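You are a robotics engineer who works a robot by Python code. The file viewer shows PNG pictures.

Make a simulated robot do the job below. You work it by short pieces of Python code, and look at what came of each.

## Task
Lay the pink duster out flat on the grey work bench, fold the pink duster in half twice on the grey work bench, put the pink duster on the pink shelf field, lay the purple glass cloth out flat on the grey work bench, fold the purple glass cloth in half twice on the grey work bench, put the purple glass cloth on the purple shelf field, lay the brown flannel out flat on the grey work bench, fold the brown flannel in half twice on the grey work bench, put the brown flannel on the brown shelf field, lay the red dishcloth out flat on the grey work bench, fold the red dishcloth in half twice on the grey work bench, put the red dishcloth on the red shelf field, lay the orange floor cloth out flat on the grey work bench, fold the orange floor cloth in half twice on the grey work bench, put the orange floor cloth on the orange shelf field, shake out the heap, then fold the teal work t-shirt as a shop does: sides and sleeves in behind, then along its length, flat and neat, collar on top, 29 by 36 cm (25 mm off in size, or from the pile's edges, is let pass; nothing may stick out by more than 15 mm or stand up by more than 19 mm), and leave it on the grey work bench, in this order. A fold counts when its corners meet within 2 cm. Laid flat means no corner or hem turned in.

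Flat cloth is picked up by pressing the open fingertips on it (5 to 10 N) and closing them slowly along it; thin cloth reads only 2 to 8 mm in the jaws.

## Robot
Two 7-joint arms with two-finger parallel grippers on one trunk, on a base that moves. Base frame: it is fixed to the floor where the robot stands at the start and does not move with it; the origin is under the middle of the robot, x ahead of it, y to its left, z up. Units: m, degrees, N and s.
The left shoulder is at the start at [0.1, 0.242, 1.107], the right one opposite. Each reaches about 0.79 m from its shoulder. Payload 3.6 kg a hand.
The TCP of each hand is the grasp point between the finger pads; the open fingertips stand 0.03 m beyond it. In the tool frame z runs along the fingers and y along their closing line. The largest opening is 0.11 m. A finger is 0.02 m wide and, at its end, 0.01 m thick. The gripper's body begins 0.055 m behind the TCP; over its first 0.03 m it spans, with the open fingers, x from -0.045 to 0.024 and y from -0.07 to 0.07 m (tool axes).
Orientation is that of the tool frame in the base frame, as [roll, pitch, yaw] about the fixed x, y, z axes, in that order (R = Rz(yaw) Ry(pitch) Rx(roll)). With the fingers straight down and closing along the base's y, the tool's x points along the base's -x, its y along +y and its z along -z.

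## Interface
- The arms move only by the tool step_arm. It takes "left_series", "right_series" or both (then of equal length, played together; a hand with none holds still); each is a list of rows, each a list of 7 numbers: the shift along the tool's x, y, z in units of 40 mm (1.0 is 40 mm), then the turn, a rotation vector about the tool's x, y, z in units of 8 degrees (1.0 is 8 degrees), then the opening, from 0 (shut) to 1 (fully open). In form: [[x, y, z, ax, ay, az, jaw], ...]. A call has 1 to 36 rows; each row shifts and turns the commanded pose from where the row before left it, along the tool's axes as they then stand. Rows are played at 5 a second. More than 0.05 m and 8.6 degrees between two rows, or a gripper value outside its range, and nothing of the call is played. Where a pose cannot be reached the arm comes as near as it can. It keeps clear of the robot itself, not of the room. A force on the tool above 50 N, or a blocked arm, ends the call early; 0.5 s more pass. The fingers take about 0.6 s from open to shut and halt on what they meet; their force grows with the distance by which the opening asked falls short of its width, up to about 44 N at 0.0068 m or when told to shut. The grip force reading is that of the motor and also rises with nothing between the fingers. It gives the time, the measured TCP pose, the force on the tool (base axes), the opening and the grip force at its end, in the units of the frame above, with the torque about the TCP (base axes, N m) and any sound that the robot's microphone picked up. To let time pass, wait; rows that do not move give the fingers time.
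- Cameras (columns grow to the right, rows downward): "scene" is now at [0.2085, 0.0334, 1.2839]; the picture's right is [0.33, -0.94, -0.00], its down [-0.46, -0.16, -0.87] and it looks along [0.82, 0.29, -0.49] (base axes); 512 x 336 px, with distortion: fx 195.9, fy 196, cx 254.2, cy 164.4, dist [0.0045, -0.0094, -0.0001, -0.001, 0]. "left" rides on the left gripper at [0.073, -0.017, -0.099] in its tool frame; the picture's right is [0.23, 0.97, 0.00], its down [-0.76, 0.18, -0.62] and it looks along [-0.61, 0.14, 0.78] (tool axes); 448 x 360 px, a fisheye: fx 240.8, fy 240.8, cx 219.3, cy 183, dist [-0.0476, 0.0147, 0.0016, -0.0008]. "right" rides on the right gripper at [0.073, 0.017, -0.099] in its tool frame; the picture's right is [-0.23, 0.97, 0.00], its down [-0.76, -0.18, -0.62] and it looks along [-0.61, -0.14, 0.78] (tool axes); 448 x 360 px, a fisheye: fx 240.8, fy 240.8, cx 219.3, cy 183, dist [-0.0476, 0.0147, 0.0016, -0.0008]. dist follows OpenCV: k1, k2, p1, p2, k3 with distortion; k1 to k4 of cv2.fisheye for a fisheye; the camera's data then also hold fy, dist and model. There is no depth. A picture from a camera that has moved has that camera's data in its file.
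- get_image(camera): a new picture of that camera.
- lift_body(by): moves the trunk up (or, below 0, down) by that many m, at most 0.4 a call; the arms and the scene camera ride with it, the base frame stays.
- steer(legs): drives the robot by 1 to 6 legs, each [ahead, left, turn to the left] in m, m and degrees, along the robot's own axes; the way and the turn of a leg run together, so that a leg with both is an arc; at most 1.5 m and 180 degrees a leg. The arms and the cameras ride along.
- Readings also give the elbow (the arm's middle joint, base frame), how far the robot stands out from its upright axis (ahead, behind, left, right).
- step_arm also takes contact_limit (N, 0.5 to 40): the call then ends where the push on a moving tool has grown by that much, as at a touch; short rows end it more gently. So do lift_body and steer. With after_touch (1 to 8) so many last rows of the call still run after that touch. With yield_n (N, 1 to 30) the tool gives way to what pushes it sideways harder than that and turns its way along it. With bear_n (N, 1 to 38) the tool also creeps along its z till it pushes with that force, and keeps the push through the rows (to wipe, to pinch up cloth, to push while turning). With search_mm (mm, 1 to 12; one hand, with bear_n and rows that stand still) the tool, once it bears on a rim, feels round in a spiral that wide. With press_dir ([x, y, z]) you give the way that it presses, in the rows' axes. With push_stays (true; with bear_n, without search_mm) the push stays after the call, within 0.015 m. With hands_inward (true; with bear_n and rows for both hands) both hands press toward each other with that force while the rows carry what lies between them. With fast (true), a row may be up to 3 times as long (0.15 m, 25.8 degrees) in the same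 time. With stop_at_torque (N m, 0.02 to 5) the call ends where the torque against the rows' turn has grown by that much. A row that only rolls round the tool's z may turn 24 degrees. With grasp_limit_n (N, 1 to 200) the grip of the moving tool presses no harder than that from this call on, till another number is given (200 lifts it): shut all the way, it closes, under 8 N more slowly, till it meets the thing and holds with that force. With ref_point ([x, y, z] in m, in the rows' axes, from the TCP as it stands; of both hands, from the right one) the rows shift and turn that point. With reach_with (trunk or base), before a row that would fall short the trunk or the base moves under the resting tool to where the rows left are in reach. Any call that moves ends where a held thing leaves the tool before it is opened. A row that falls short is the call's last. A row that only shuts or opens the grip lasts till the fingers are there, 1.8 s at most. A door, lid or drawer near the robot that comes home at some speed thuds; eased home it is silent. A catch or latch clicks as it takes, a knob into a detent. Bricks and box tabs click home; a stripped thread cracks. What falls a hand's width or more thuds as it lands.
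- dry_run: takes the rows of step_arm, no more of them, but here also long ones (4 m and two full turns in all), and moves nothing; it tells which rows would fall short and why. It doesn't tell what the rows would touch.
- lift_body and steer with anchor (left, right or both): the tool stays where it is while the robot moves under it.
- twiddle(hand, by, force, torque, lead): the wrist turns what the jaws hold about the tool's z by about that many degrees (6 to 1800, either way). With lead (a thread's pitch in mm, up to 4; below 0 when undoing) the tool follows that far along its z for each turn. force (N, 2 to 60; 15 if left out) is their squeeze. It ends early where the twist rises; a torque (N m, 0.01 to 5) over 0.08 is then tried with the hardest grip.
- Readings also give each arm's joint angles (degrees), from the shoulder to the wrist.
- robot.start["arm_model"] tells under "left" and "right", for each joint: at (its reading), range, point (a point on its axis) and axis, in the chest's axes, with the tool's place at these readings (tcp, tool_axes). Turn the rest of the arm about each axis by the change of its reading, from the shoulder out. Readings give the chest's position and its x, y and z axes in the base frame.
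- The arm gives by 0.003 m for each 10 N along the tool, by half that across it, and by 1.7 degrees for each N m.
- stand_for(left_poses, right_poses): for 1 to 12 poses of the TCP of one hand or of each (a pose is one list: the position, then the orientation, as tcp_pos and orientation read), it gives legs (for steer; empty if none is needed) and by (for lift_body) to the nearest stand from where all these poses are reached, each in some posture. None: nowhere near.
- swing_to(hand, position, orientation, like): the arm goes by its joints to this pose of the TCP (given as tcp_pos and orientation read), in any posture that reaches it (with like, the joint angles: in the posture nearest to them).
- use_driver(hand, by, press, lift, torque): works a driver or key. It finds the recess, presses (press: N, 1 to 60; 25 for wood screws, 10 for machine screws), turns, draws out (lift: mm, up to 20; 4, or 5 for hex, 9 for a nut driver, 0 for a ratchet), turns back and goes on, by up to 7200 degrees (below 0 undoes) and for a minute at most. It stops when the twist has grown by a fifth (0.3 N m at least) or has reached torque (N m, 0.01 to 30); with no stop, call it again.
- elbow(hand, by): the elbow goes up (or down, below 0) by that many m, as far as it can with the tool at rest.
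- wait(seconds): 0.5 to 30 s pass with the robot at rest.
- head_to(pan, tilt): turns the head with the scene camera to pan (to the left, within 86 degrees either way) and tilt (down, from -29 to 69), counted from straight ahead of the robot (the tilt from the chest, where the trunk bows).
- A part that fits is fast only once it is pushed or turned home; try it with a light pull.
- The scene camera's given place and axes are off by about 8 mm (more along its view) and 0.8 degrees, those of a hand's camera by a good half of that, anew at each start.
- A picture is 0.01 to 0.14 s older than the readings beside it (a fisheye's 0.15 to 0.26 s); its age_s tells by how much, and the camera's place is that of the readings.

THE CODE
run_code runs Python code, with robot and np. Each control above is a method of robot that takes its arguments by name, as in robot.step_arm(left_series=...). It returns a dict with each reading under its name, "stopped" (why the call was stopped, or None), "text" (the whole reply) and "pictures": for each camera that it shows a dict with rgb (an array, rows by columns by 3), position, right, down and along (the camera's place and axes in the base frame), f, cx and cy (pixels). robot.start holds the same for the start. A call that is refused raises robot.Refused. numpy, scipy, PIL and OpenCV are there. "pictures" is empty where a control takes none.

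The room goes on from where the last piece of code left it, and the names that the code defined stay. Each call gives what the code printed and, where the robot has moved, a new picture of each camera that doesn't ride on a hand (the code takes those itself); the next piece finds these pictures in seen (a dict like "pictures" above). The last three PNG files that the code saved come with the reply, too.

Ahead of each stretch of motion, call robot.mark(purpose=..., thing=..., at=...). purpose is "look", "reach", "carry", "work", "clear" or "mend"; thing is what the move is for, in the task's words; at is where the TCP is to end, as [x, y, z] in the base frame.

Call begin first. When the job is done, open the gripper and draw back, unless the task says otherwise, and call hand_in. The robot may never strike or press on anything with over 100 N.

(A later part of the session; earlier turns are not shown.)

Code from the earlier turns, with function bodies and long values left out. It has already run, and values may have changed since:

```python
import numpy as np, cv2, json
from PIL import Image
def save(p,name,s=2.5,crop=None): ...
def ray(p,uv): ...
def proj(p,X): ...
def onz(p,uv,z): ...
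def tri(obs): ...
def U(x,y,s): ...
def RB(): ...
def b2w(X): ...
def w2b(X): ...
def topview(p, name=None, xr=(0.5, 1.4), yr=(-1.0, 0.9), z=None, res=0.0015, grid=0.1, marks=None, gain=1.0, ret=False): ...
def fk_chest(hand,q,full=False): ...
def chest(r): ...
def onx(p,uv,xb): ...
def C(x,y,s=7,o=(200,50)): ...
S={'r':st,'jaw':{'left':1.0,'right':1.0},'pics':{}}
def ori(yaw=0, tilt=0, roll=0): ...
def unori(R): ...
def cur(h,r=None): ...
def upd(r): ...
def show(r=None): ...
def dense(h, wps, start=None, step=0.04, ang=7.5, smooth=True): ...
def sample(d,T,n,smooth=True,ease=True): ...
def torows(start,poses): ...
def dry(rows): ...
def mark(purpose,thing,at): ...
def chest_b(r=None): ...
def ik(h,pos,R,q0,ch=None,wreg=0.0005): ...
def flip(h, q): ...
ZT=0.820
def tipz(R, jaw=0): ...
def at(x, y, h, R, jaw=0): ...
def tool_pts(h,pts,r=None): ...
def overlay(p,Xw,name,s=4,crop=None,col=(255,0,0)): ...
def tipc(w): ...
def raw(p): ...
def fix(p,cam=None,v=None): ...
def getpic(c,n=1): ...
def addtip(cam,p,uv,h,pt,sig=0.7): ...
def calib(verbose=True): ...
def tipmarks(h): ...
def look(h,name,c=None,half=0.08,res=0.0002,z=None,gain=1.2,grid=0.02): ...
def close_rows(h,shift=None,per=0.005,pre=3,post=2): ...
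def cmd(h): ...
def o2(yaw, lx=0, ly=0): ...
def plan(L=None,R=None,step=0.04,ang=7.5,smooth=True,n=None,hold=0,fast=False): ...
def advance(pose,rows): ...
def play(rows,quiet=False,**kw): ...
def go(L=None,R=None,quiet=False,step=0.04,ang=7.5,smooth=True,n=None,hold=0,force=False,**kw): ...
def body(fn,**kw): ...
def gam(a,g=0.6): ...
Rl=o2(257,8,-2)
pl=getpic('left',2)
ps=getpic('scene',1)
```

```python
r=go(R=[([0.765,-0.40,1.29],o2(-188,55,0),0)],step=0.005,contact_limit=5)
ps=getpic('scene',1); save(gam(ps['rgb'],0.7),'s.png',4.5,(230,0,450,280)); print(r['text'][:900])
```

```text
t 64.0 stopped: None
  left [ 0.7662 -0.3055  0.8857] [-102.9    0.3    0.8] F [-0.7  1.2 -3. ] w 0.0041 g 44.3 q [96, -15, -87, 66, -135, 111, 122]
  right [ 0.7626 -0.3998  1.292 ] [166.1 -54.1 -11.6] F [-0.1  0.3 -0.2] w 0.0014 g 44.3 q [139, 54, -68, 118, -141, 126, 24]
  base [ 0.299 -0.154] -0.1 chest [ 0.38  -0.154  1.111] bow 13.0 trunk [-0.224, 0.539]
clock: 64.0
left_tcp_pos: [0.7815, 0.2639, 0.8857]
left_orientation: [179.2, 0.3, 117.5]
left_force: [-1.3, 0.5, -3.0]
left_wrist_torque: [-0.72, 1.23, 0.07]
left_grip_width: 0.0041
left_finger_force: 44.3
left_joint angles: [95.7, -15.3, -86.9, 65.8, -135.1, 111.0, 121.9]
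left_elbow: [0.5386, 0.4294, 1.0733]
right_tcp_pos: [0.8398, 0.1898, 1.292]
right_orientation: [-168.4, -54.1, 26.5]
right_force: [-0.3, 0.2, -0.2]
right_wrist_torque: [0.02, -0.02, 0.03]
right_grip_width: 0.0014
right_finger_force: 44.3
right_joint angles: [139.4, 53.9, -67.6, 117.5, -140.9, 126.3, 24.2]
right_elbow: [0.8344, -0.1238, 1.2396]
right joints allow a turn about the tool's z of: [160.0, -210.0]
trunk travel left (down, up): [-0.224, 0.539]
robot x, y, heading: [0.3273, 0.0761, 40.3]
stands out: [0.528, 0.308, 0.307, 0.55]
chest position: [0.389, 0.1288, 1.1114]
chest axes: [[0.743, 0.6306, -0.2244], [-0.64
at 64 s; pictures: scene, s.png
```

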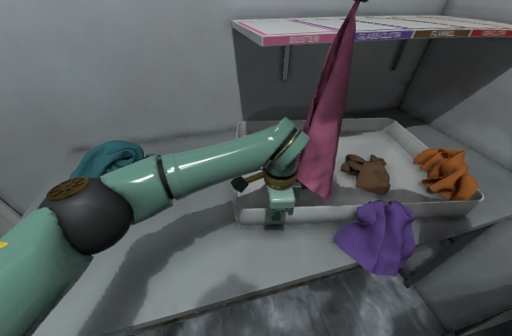

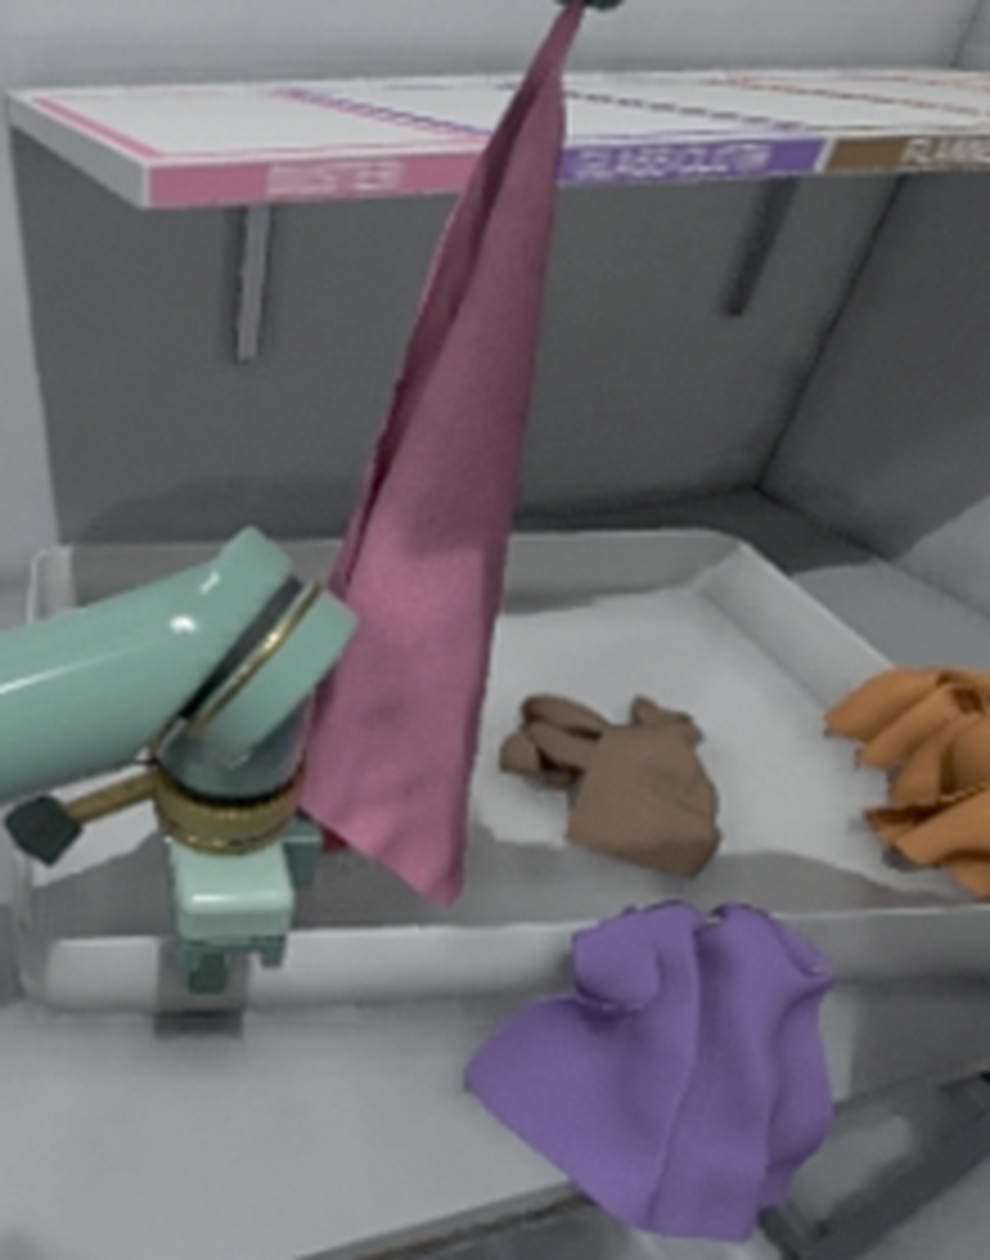

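```python
mark('clear','tray',[0.74,0.10,1.02])
p,R=cur('left'); S['cmd'].pop('left',None)
play({'left':[[0,0,0,0,0,0,0.3]]},quiet=True)
L=[([p[0],p[1],0.95],o2(257,0,-3),0.35),([0.75,-0.12,1.0],o2(262,0,-30),0.5),([0.72,0.12,1.0],o2(268,0,-60),0.6)]
Rw=[([0.755,-0.39,1.292],None,0),([0.745,-0.30,1.285],o2(-188,55,10),0),([0.74,-0.14,1.27],o2(-185,50,25),0)]
r=go(L=L,R=Rw,quiet=True)
mark('carry','pink duster',[0.74,-0.05,1.27])
body('steer',legs=[[0,0.09,0]]); body('head_to',pan=5,tilt=40); r=body('wait',seconds=1); show()
ps=getpic('scene',2); save(gam(ps['rgb'],0.8),'s.png',3); pl=getpic('left',2); save(gam(pl['rgb'],0.8),'l.png',2.5)
```

```text
t 73.9 stopped: None
  left [0.7159 0.2107 0.9973] [-97.8  60.2   7.9] F [-0.7 -0.7  0.3] w 0.0659 g 0.1 q [28, 78, -9, 115, -69, 84, 85]
  right [ 0.7382 -0.0486  1.273 ] [158.8 -45.1 -37.8] F [-0.1  0.5  0.1] w 0.0014 g 44.1 q [131, 18, -61, 112, -144, 118, 61]
  base [ 0.299 -0.063] -0.1 chest [ 0.38  -0.064  1.109] bow 13.0 trunk [-0.223, 0.54]
at 75 s; pictures: scene, s.png, l.png
```

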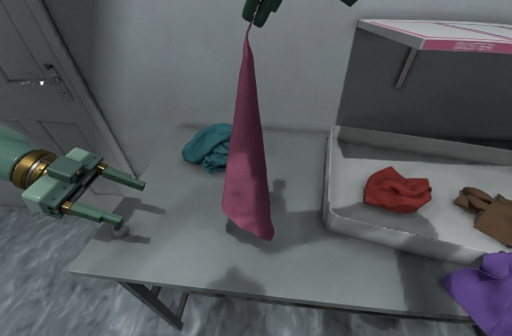

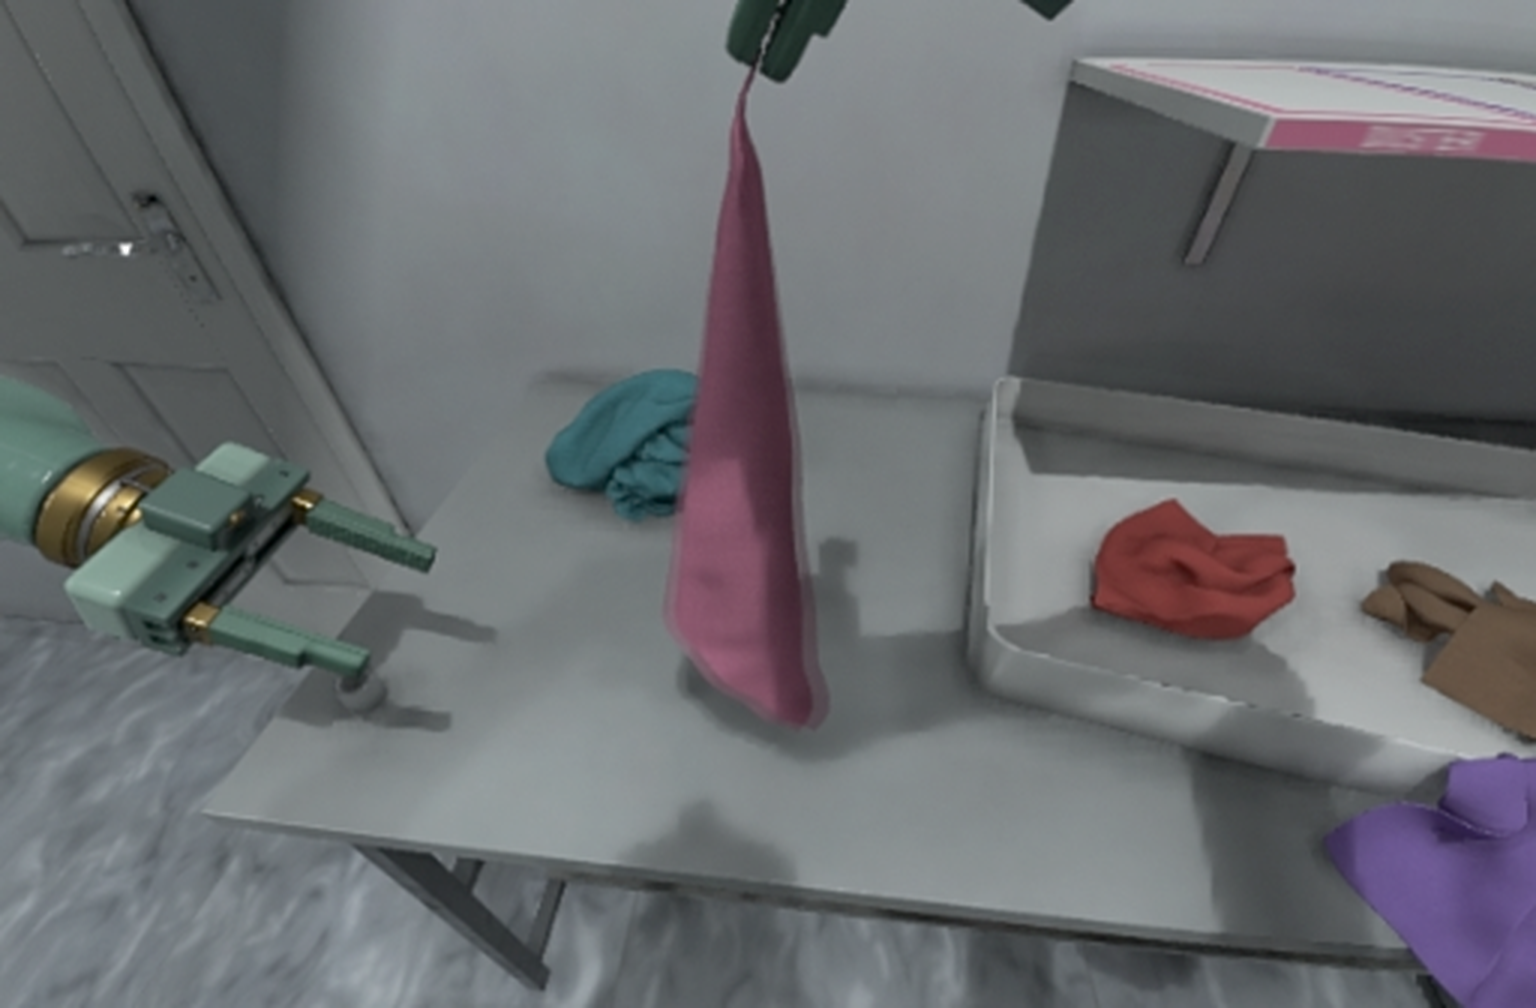

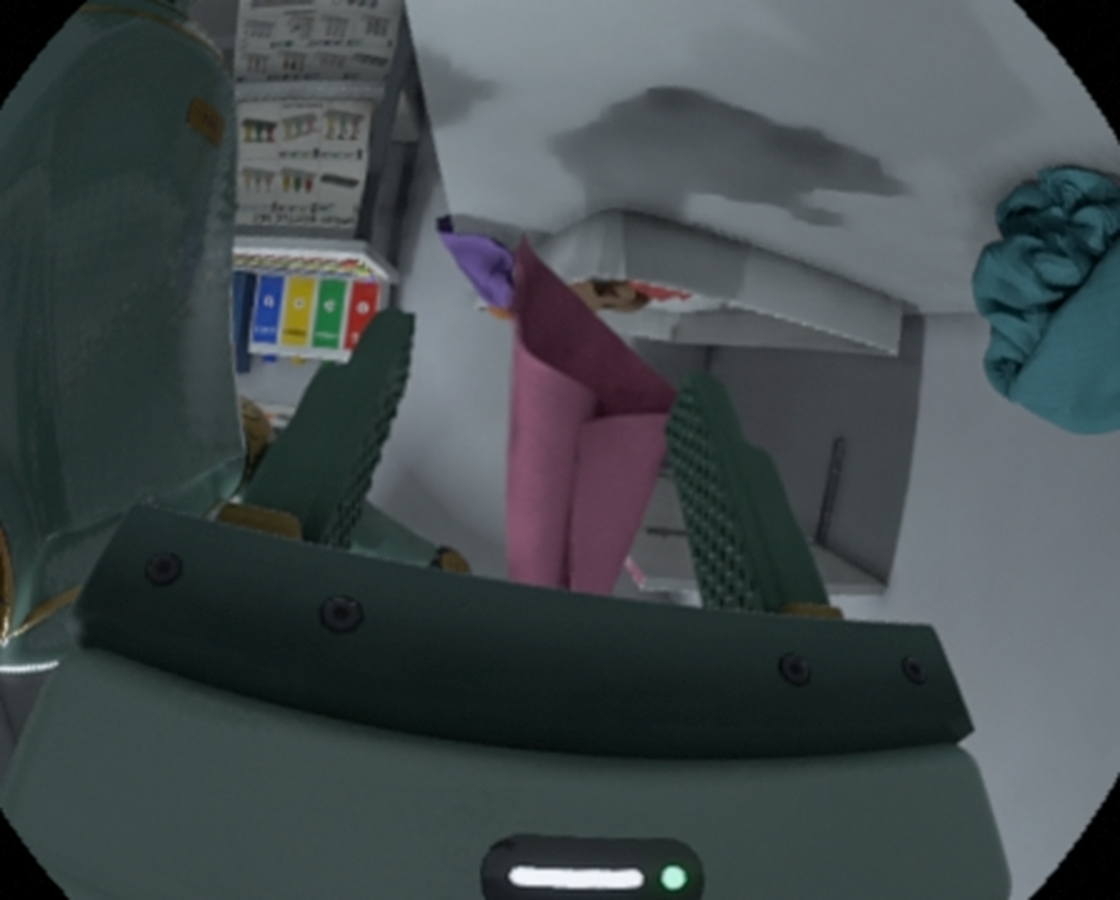

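```python
ps=getpic('scene'); pl=getpic('left'); pr=getpic('right')
save(gam(ps['rgb'],0.8),'s.png',6,(190,100,330,260)); save(gam(pl['rgb'],0.8),'l.png',6,(170,70,310,250)); save(gam(pr['rgb'],0.8),'r.png',2.5)
print(robot.wait.__doc__ if hasattr(robot.wait,'__doc__') else '')
```

```text
None
at 79 s; pictures: s.png, l.png, r.png
```

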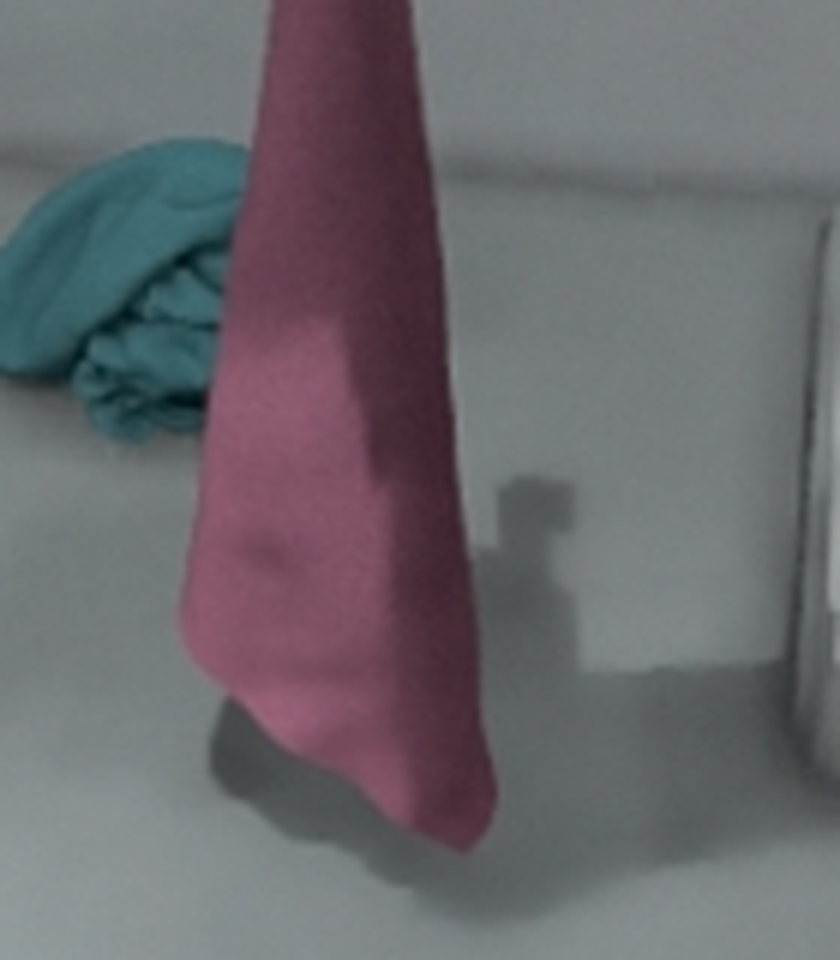

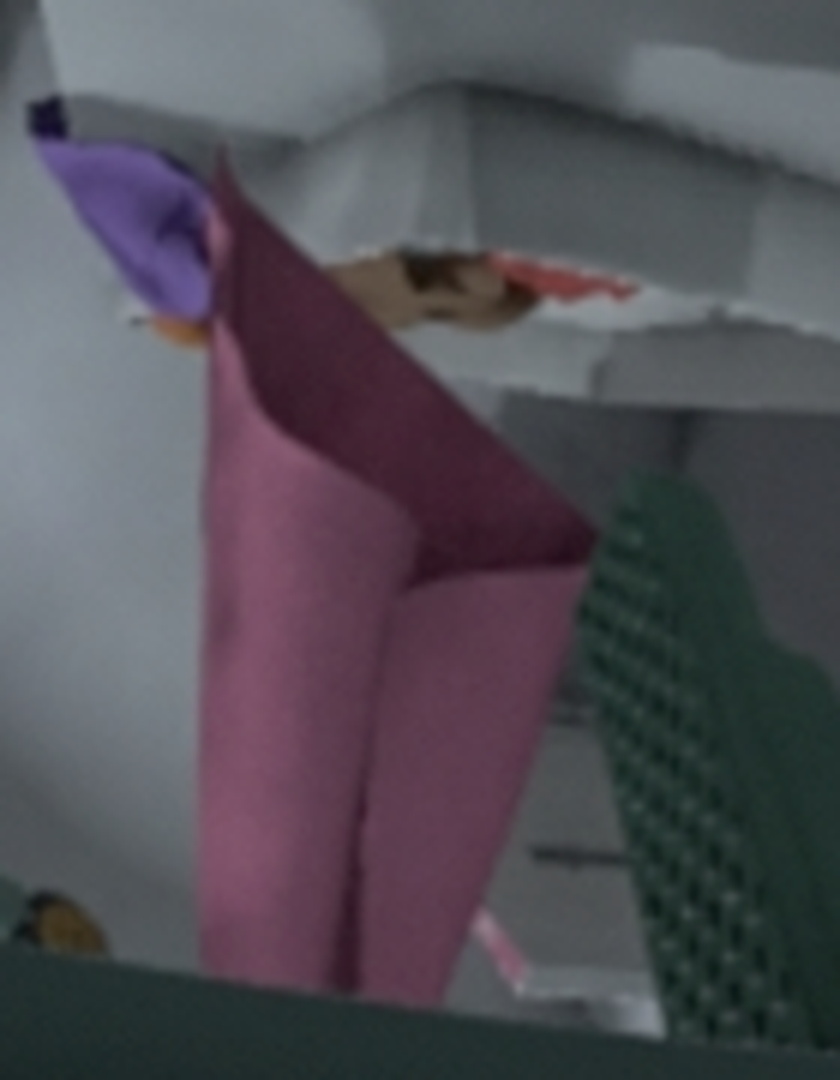

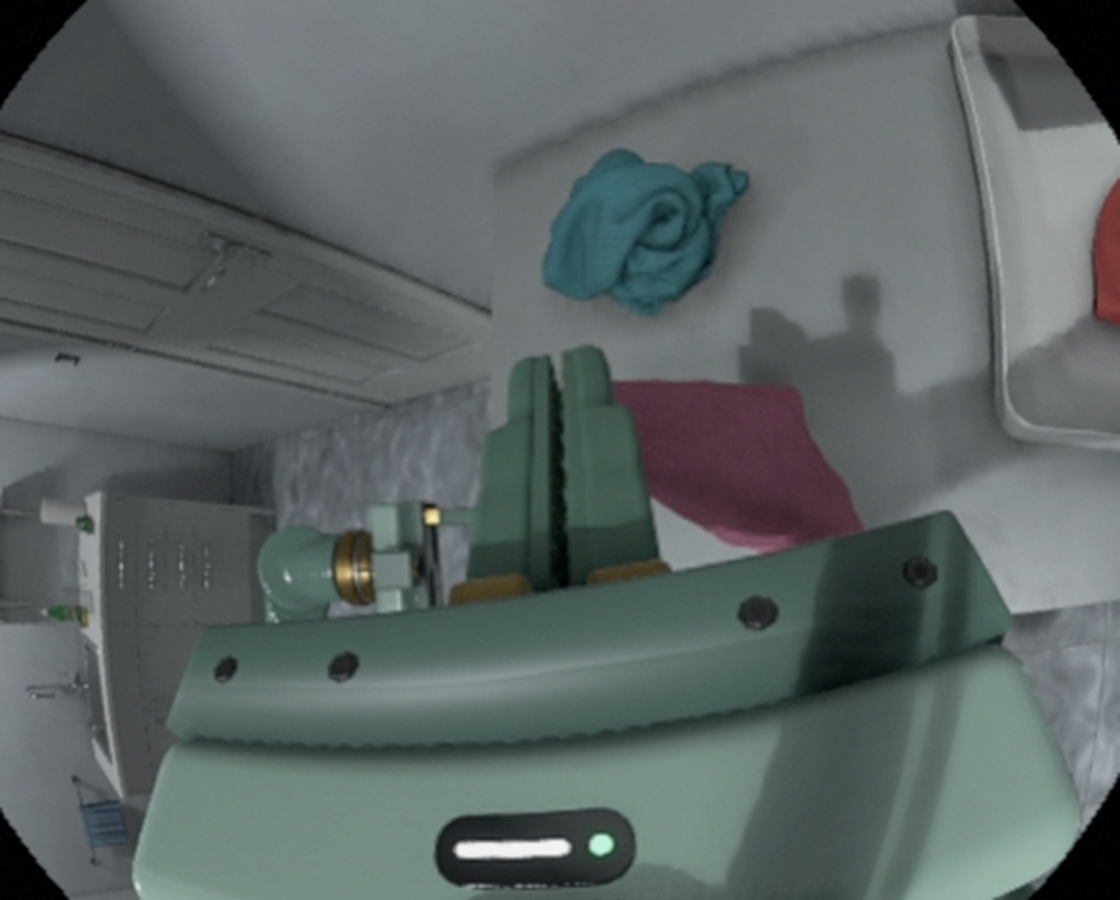

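```python
X,e=tri([(ps,C(465,852,6,(190,100))),(pl,C(222,145,6,(170,70)))]); print(w2b(X),e, w2b(tool_pts('right',[[0,0,.03]])), np.linalg.norm(X-tool_pts('right',[[0,0,.03]])[0]))
def tp(x,y,z,R): # TCP that puts the fingertips' middle at (x,y,z)
    return np.array([x,y,z])-0.03*R[:,2]
Ra=o2(-185,50,30); Rb=o2(-190,38,30); Rc=o2(-200,25,25)
Rw=[(tp(0.86,0.06,1.23,Ra),Ra,0),(tp(0.915,0.115,1.175,Ra),Ra,0),(tp(0.87,0.07,1.08,Ra),Ra,0),(tp(0.77,-0.03,0.95,Rb),Rb,0),(tp(0.675,-0.125,0.85,Rc),Rc,0)]
L=[([0.70,0.25,1.02],o2(260,0,-35),0.5),([0.70,0.27,1.04],o2(240,0,-10),0.4)]
mark('work','pink duster',Rw[-1][0])
go(L=L,R=Rw[:2],quiet=True,step=0.03)
r=go(R=Rw[2:],step=0.03,hold=2)
ps=getpic('scene',2); save(gam(ps['rgb'],0.8),'s.png',3); topview(ps,'t.png',gain=1.3,xr=(0.58,1.1),yr=(-0.3,0.35),res=0.0007,grid=0.05)
pl=getpic('left',2); save(gam(pl['rgb'],0.8),'l.png',2.5)
```

```text
[ 0.70772505 -0.0645715   0.89656763] [1.0938490205341427, 1.2328895126817587] [[ 0.76050929 -0.03757496  1.25626756]] 0.36455319124331526
DRY: right hand would fall short: row 15, 16 (row 15: joint 4, 5 at its end (1 is at the shoulder); short by 0.026 m and 3.0 degrees; the last pose is in reach with the trunk moved by 0.05 m; with reach_with the robot looks for a place from which the rows are in reach)
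Traceback (most recent call last):
  File "code37", line 10, in <module>
    r=go(R=Rw[2:],step=0.03,hold=2)
  File "code26", line 46, in go
    if not force: raise RuntimeError('not in reach')
                  ^^^^^^^^^^^^^^^^^^^^^^^^^^^^^^^^^^
RuntimeError: not in reach
at 81 s; pictures: scene
```

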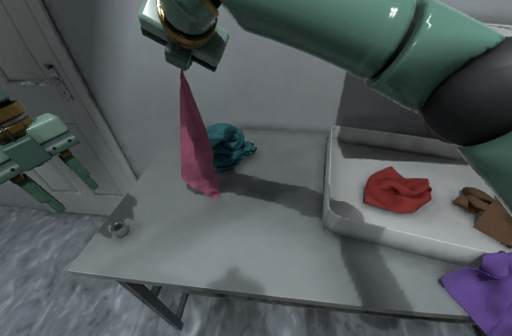

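```python
Rb=o2(-190,28,25); Rc=o2(-200,5,15)
Rw=[(tp(0.87,0.07,1.08,Ra),Ra,0),(tp(0.775,-0.025,0.95,Rb),Rb,0),(tp(0.675,-0.125,0.845,Rc),Rc,0)]
r=go(R=Rw,step=0.03,hold=2)
ps=getpic('scene',2); save(gam(ps['rgb'],0.8),'s.png',3); topview(ps,'t.png',gain=1.3,xr=(0.58,1.1),yr=(-0.3,0.35),res=0.0007,grid=0.05)
pl=getpic('left',2); save(gam(pl['rgb'],0.8),'l.png',2.5)
```

```text
t 86.9 stopped: None
  left [0.6999 0.2706 1.0391] [-120.3    8.9    5.2] F [-0.3 -0.   0.3] w 0.0434 g 0.1 q [82, 74, -41, 121, -128, 142, 55]
  right [ 0.6739 -0.1326  0.8713] [160.    0.2 -15.9] F [ 1.1 -0.1 -0.1] w 0.0014 g 43.9 q [94, 37, -92, 134, -134, 90, 91]
  base [ 0.299 -0.063] -0.1 chest [ 0.38  -0.065  1.107] bow 13.1 trunk [-0.223, 0.54]
at 87 s; pictures: scene, s.png, t.png, l.png
```

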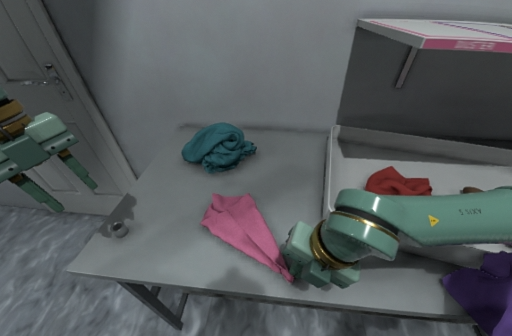

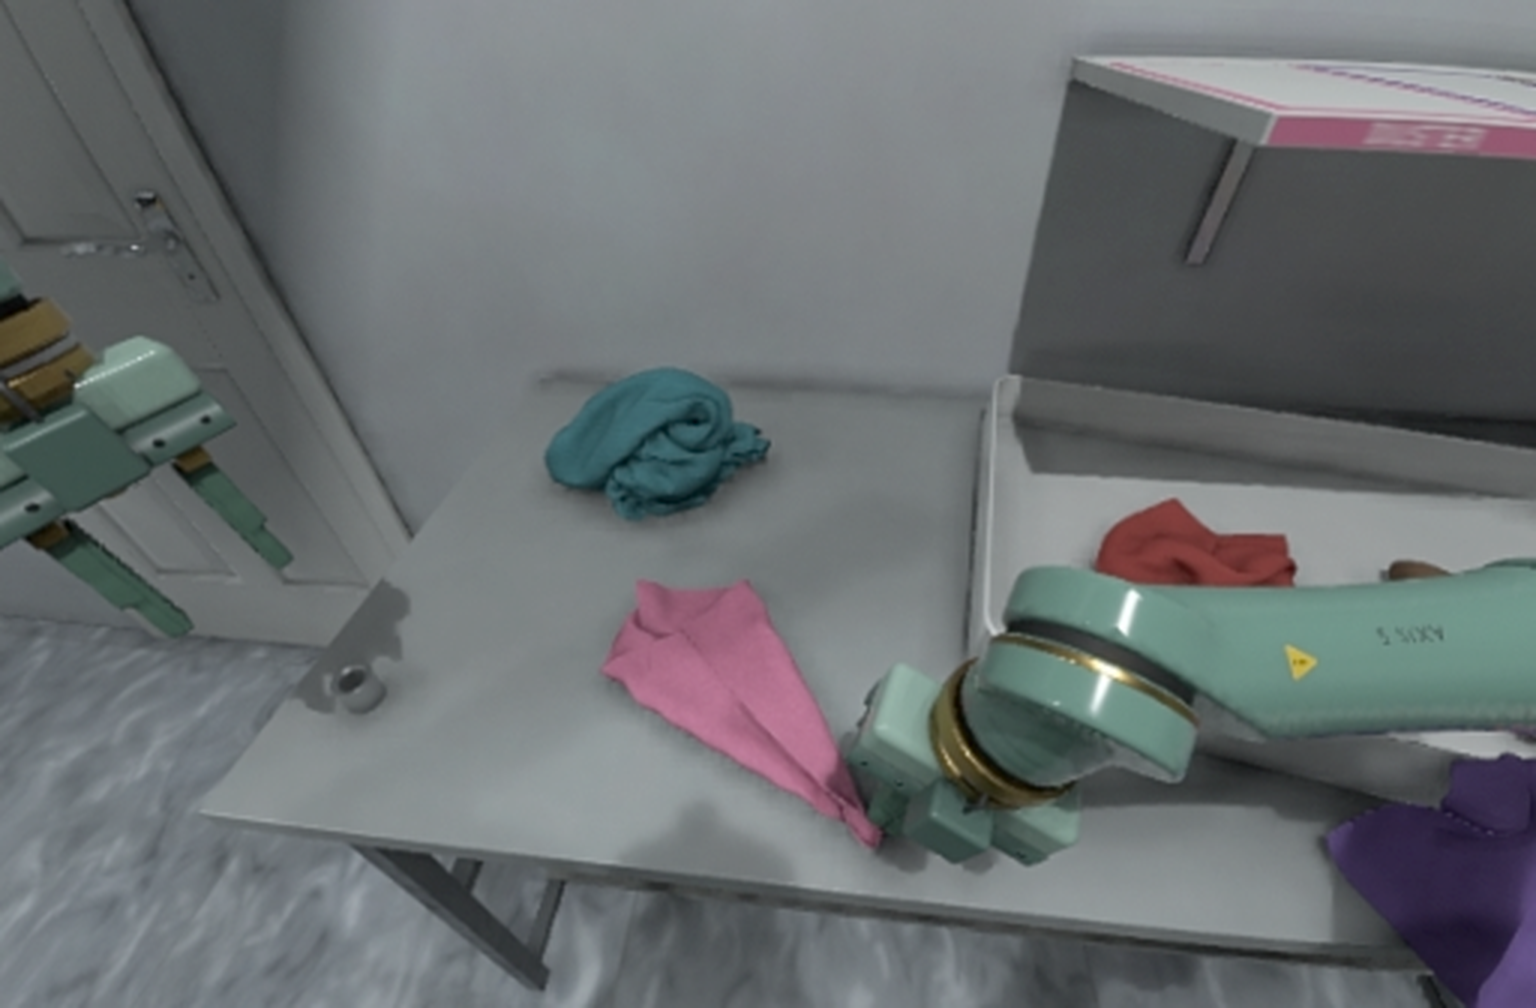

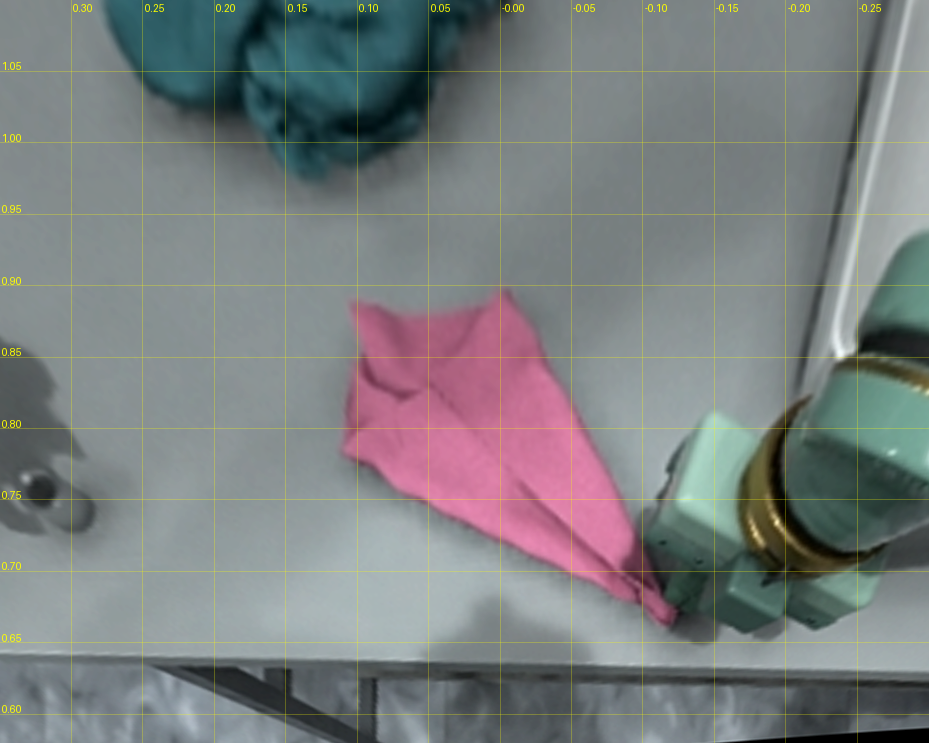

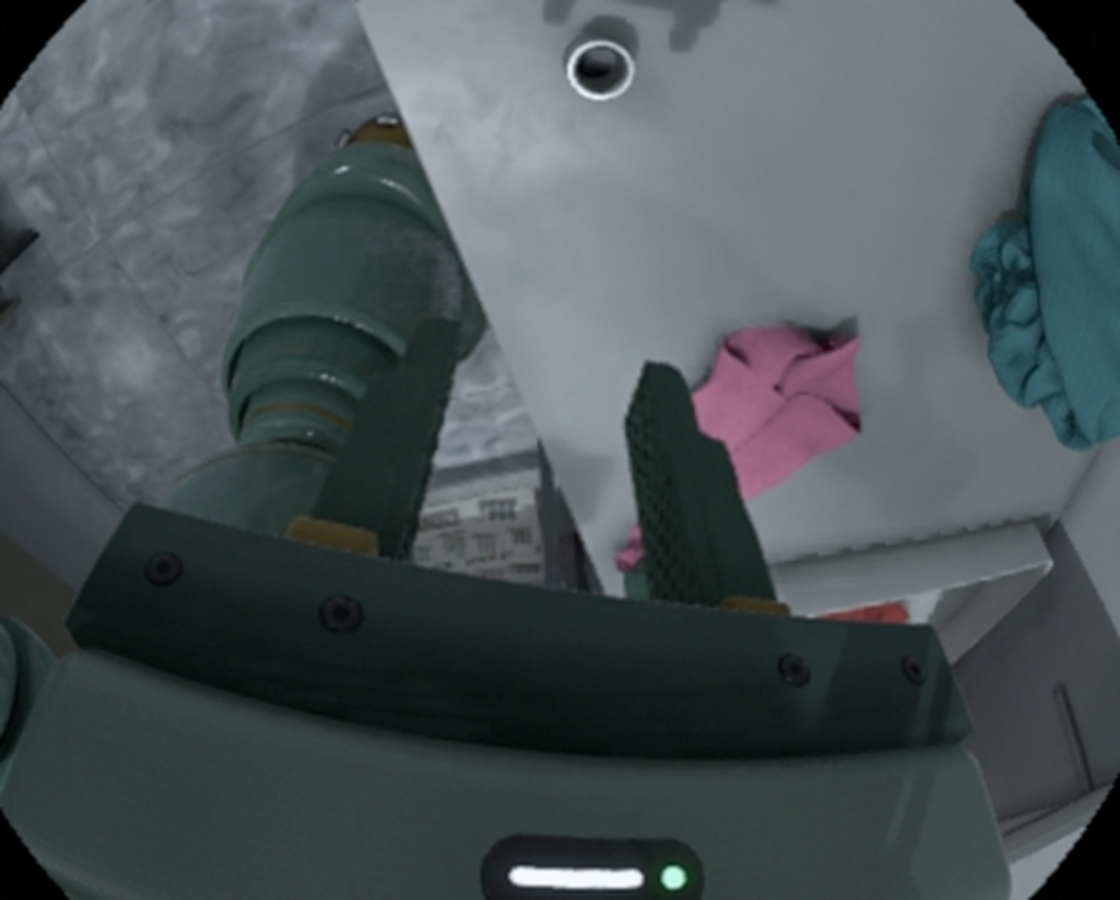

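```python
Rl=o2(262)
mark('reach','pink duster',at(0.825,0.05,0.0,Rl))
r=go(L=[([0.78,0.14,0.99],o2(255,0,-3),0.35),(at(0.835,0.04,0.075,Rl),Rl,0.3)],hold=1)
pl=look('left','t.png',c=[0.82,0.04],half=0.1,res=0.00022,z=ZT+0.006); save(gam(pl['rgb'],0.9),'l.png',2.5)
```

```text
t 89.1 stopped: None
  left [0.8353 0.0415 0.923 ] [-97.9  -0.   -0.3] F [0.  0.5 0.1] w 0.0327 g 0.1 q [93, 25, -75, 92, -142, 126, 103]
  right [ 0.6735 -0.1334  0.8726] [160.    0.2 -15.9] F [ 0.1  0.9 -0.8] w 0.0014 g 44.0 q [94, 37, -92, 134, -134, 90, 91]
  base [ 0.299 -0.063] -0.1 chest [ 0.379 -0.065  1.11 ] bow 13.0 trunk [-0.223, 0.54]
at 89 s; pictures: scene, t.png, l.png
```

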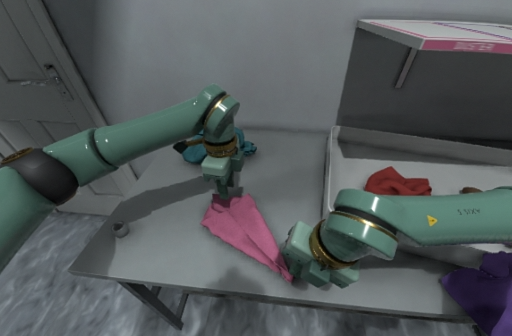

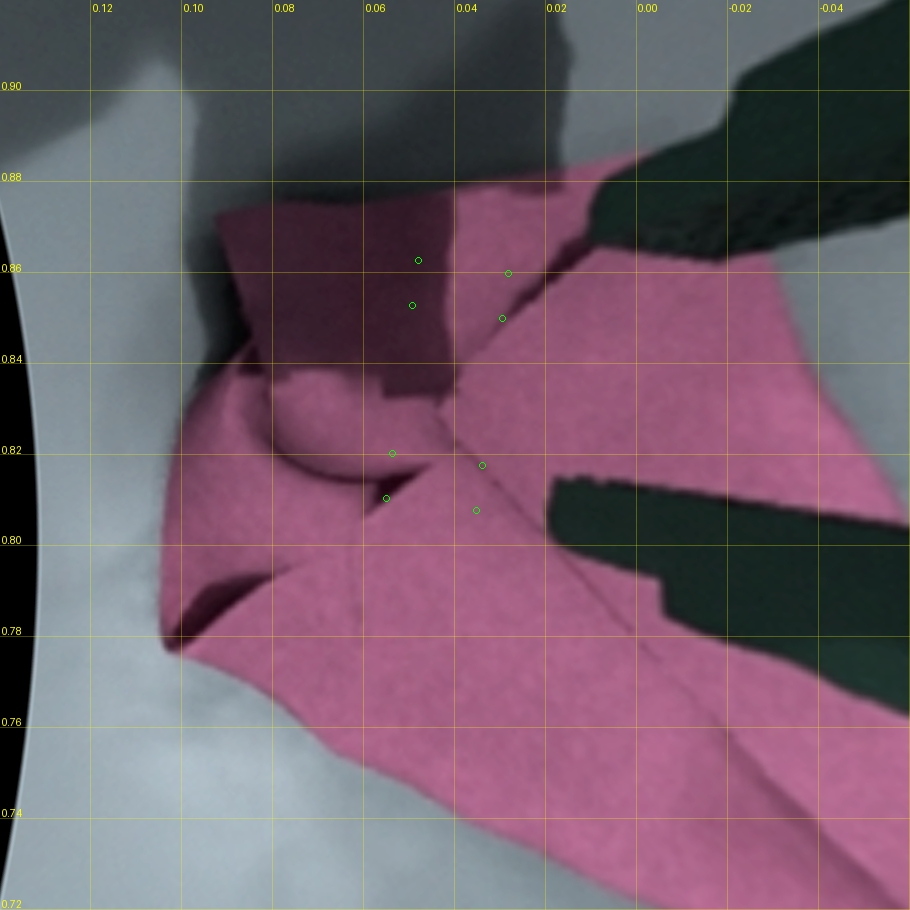

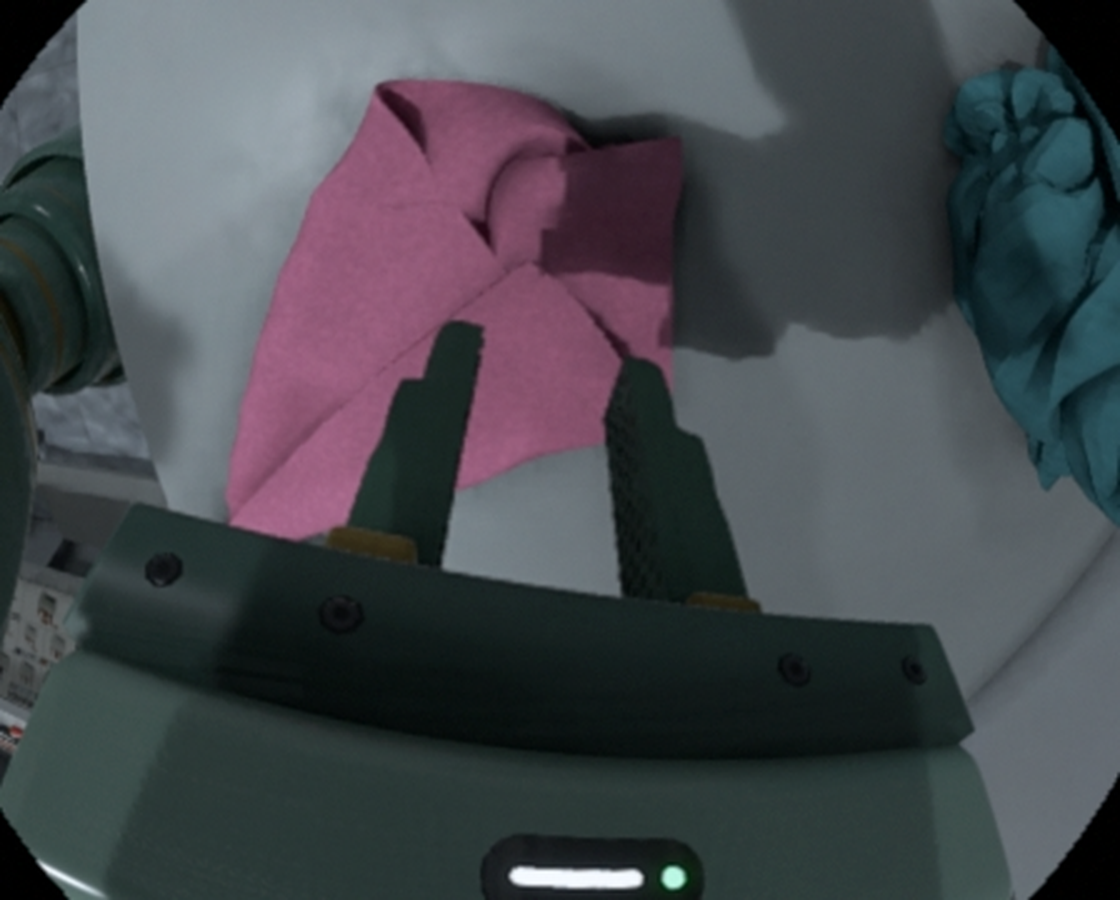

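```python
pl=getpic('left',4)
def enh(a,crop,s,name,clip=3.0):
    a=a[crop[1]:crop[3],crop[0]:crop[2]]
    a=cv2.resize(a,None,fx=s,fy=s,interpolation=cv2.INTER_CUBIC)
    lab=cv2.cvtColor(a,cv2.COLOR_RGB2LAB); lab[...,0]=cv2.createCLAHE(clip,(4,4)).apply(lab[...,0])
    Image.fromarray(cv2.cvtColor(lab,cv2.COLOR_LAB2RGB)).save(name)
enh(pl['rgb'],(85,20,285,220),6,'l.png')
ps=getpic('scene',4); enh(ps['rgb'],(190,180,310,290),9,'s.png')
pr=getpic('right',2); save(gam(pr['rgb'],0.9),'r.png',2.5)
```

```text
at 89 s; pictures: l.png, s.png, r.png
```

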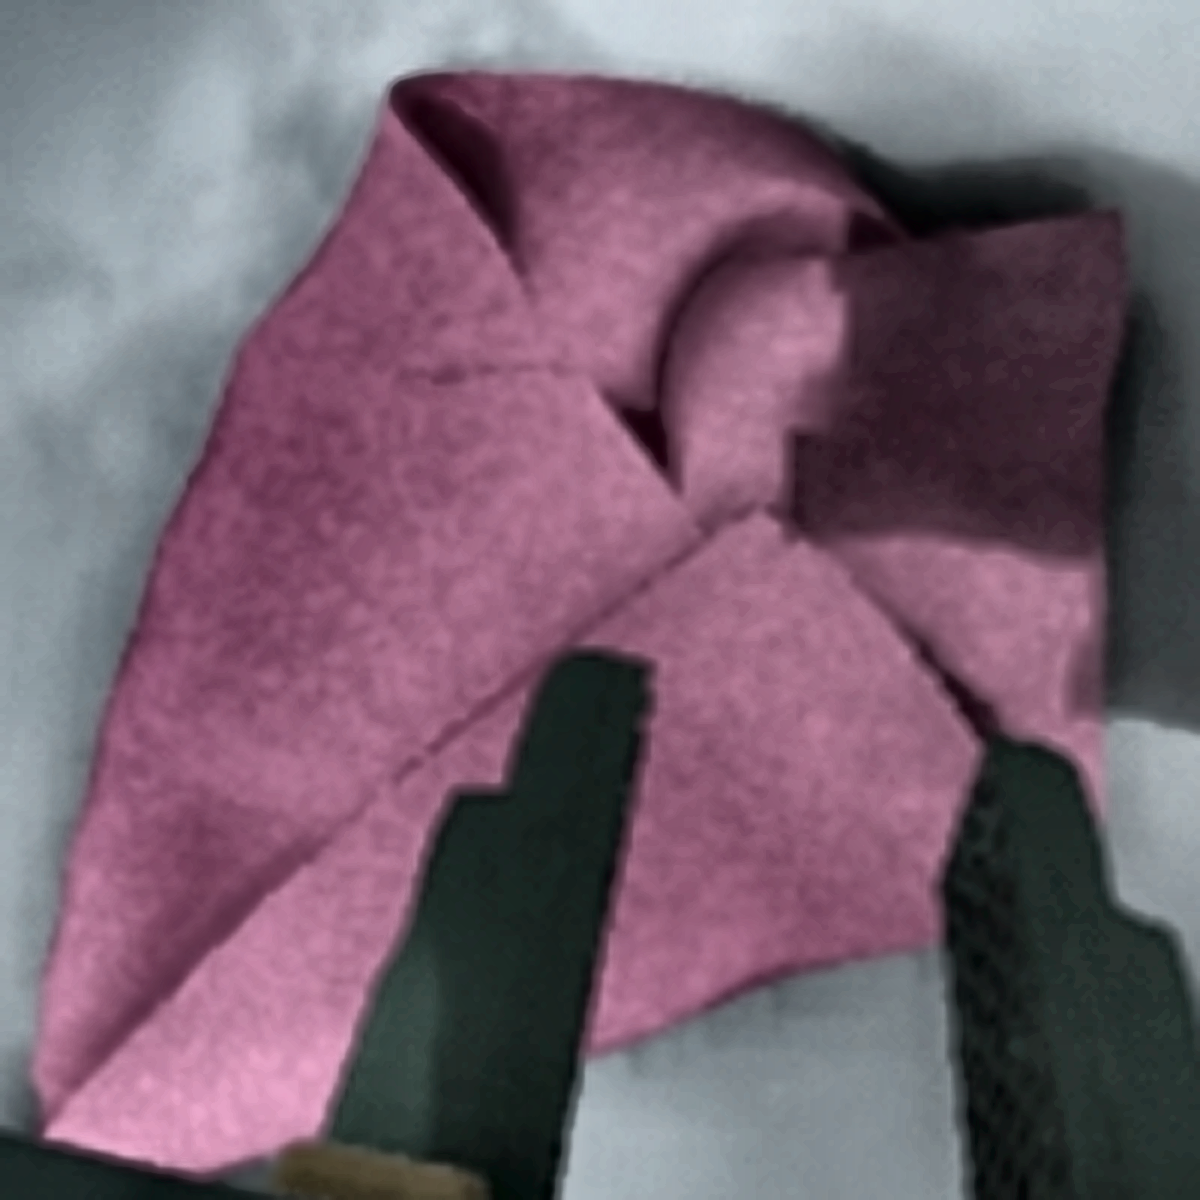

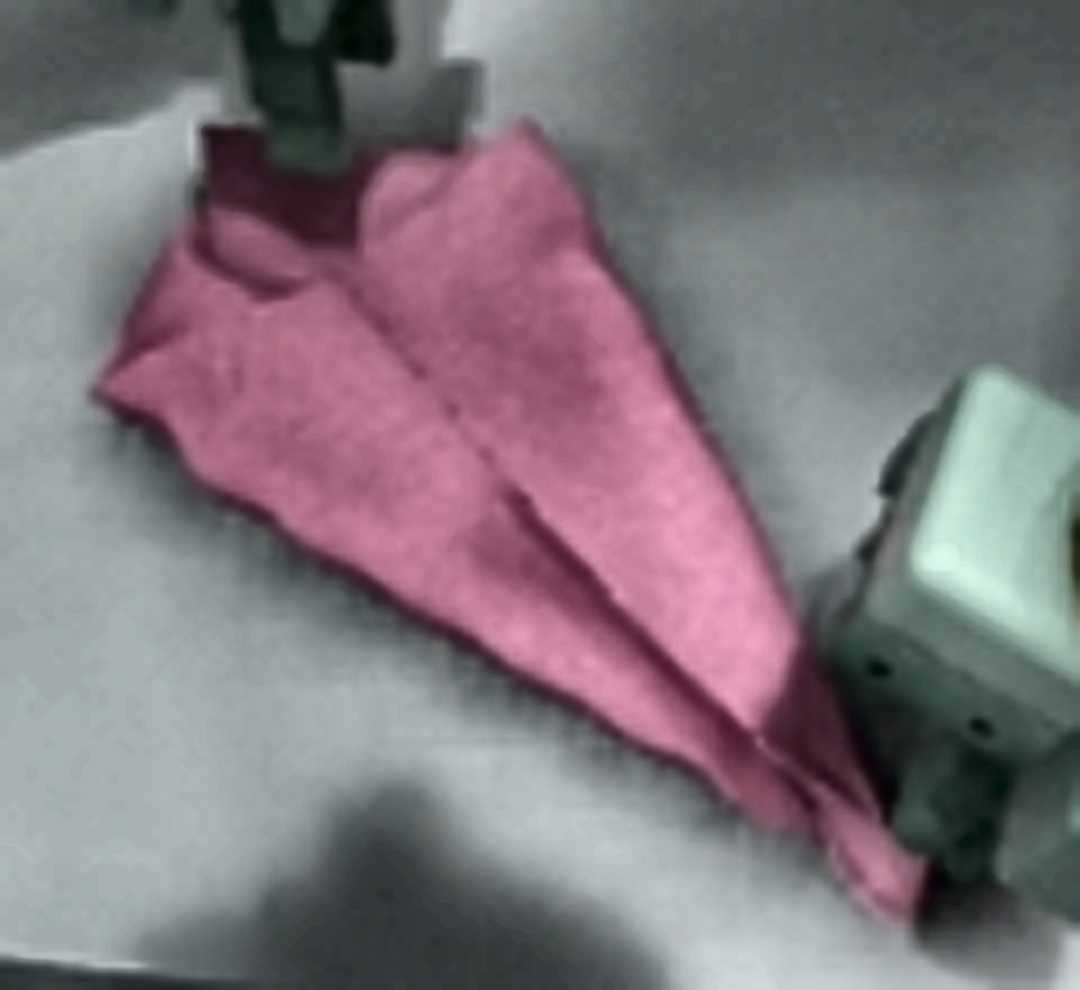

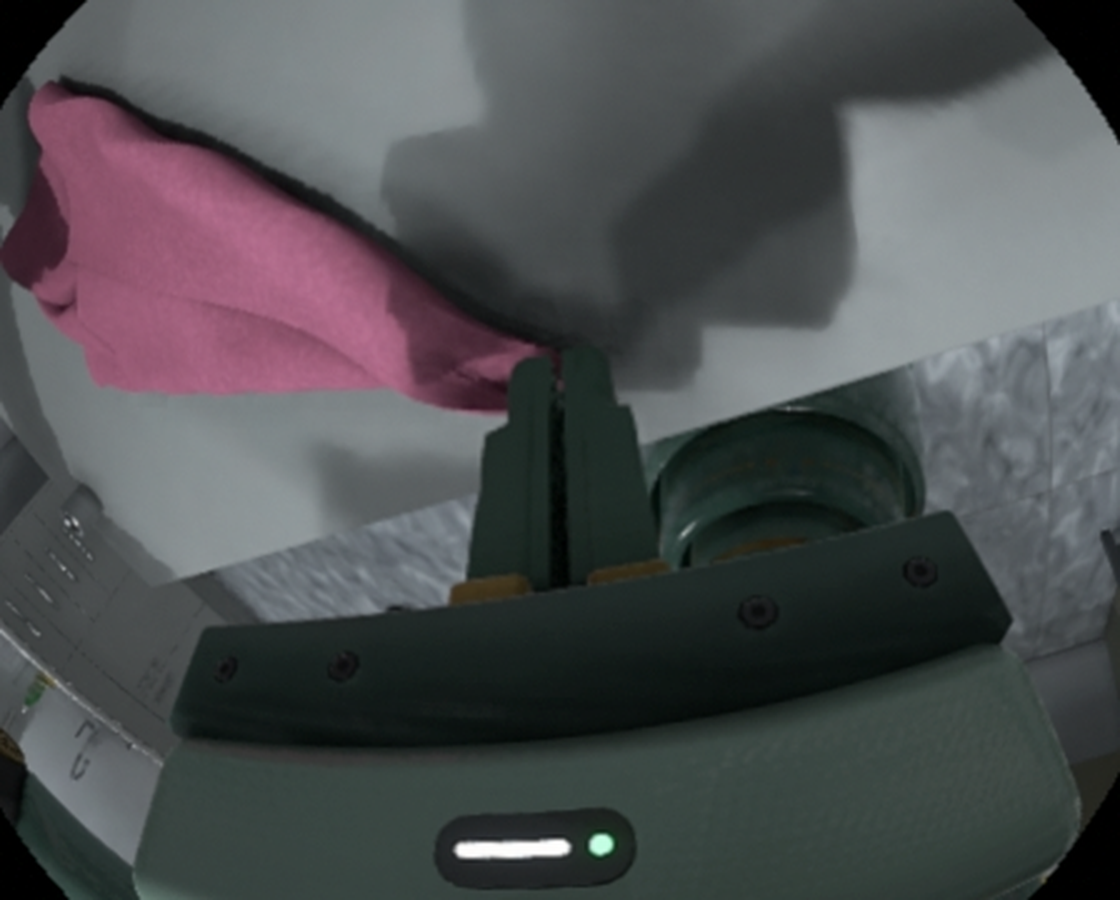

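```python
plA=pl
D0=w2b(onz(plA,C(765,510,6,(85,20)),ZT+0.008))[0]; H0=w2b(onz(plA,C(900,620,6,(85,20)),ZT+0.012))[0]; print(D0,H0)
Rl=o2(314)
r=go(L=[(at(0.835,0.028,0.035,Rl),Rl,0.3)],hold=1)
pl=look('left','t.png',c=[0.83,0.04],half=0.08,z=ZT+0.008); enh(pl['rgb'],(110,20,330,220),5,'l.png',2)
```

```text
[0.83004604 0.04430895 0.828     ] [0.85003311 0.03099054 0.832     ]
t 91.2 stopped: None
  left [0.8364 0.0275 0.8828] [-45.7  -0.2  -0.1] F [ 0.6 -0.1 -0.4] w 0.0327 g 0.0 q [86, 23, -73, 91, -149, 126, 155]
  right [ 0.6737 -0.1337  0.8724] [160.    0.2 -15.9] F [ 0.4 -1.2  0.3] w 0.0014 g 44.2 q [94, 37, -92, 134, -134, 90, 91]
  base [ 0.299 -0.063] -0.1 chest [ 0.38  -0.064  1.109] bow 13.1 trunk [-0.223, 0.54]
at 91 s; pictures: scene, t.png, l.png
```

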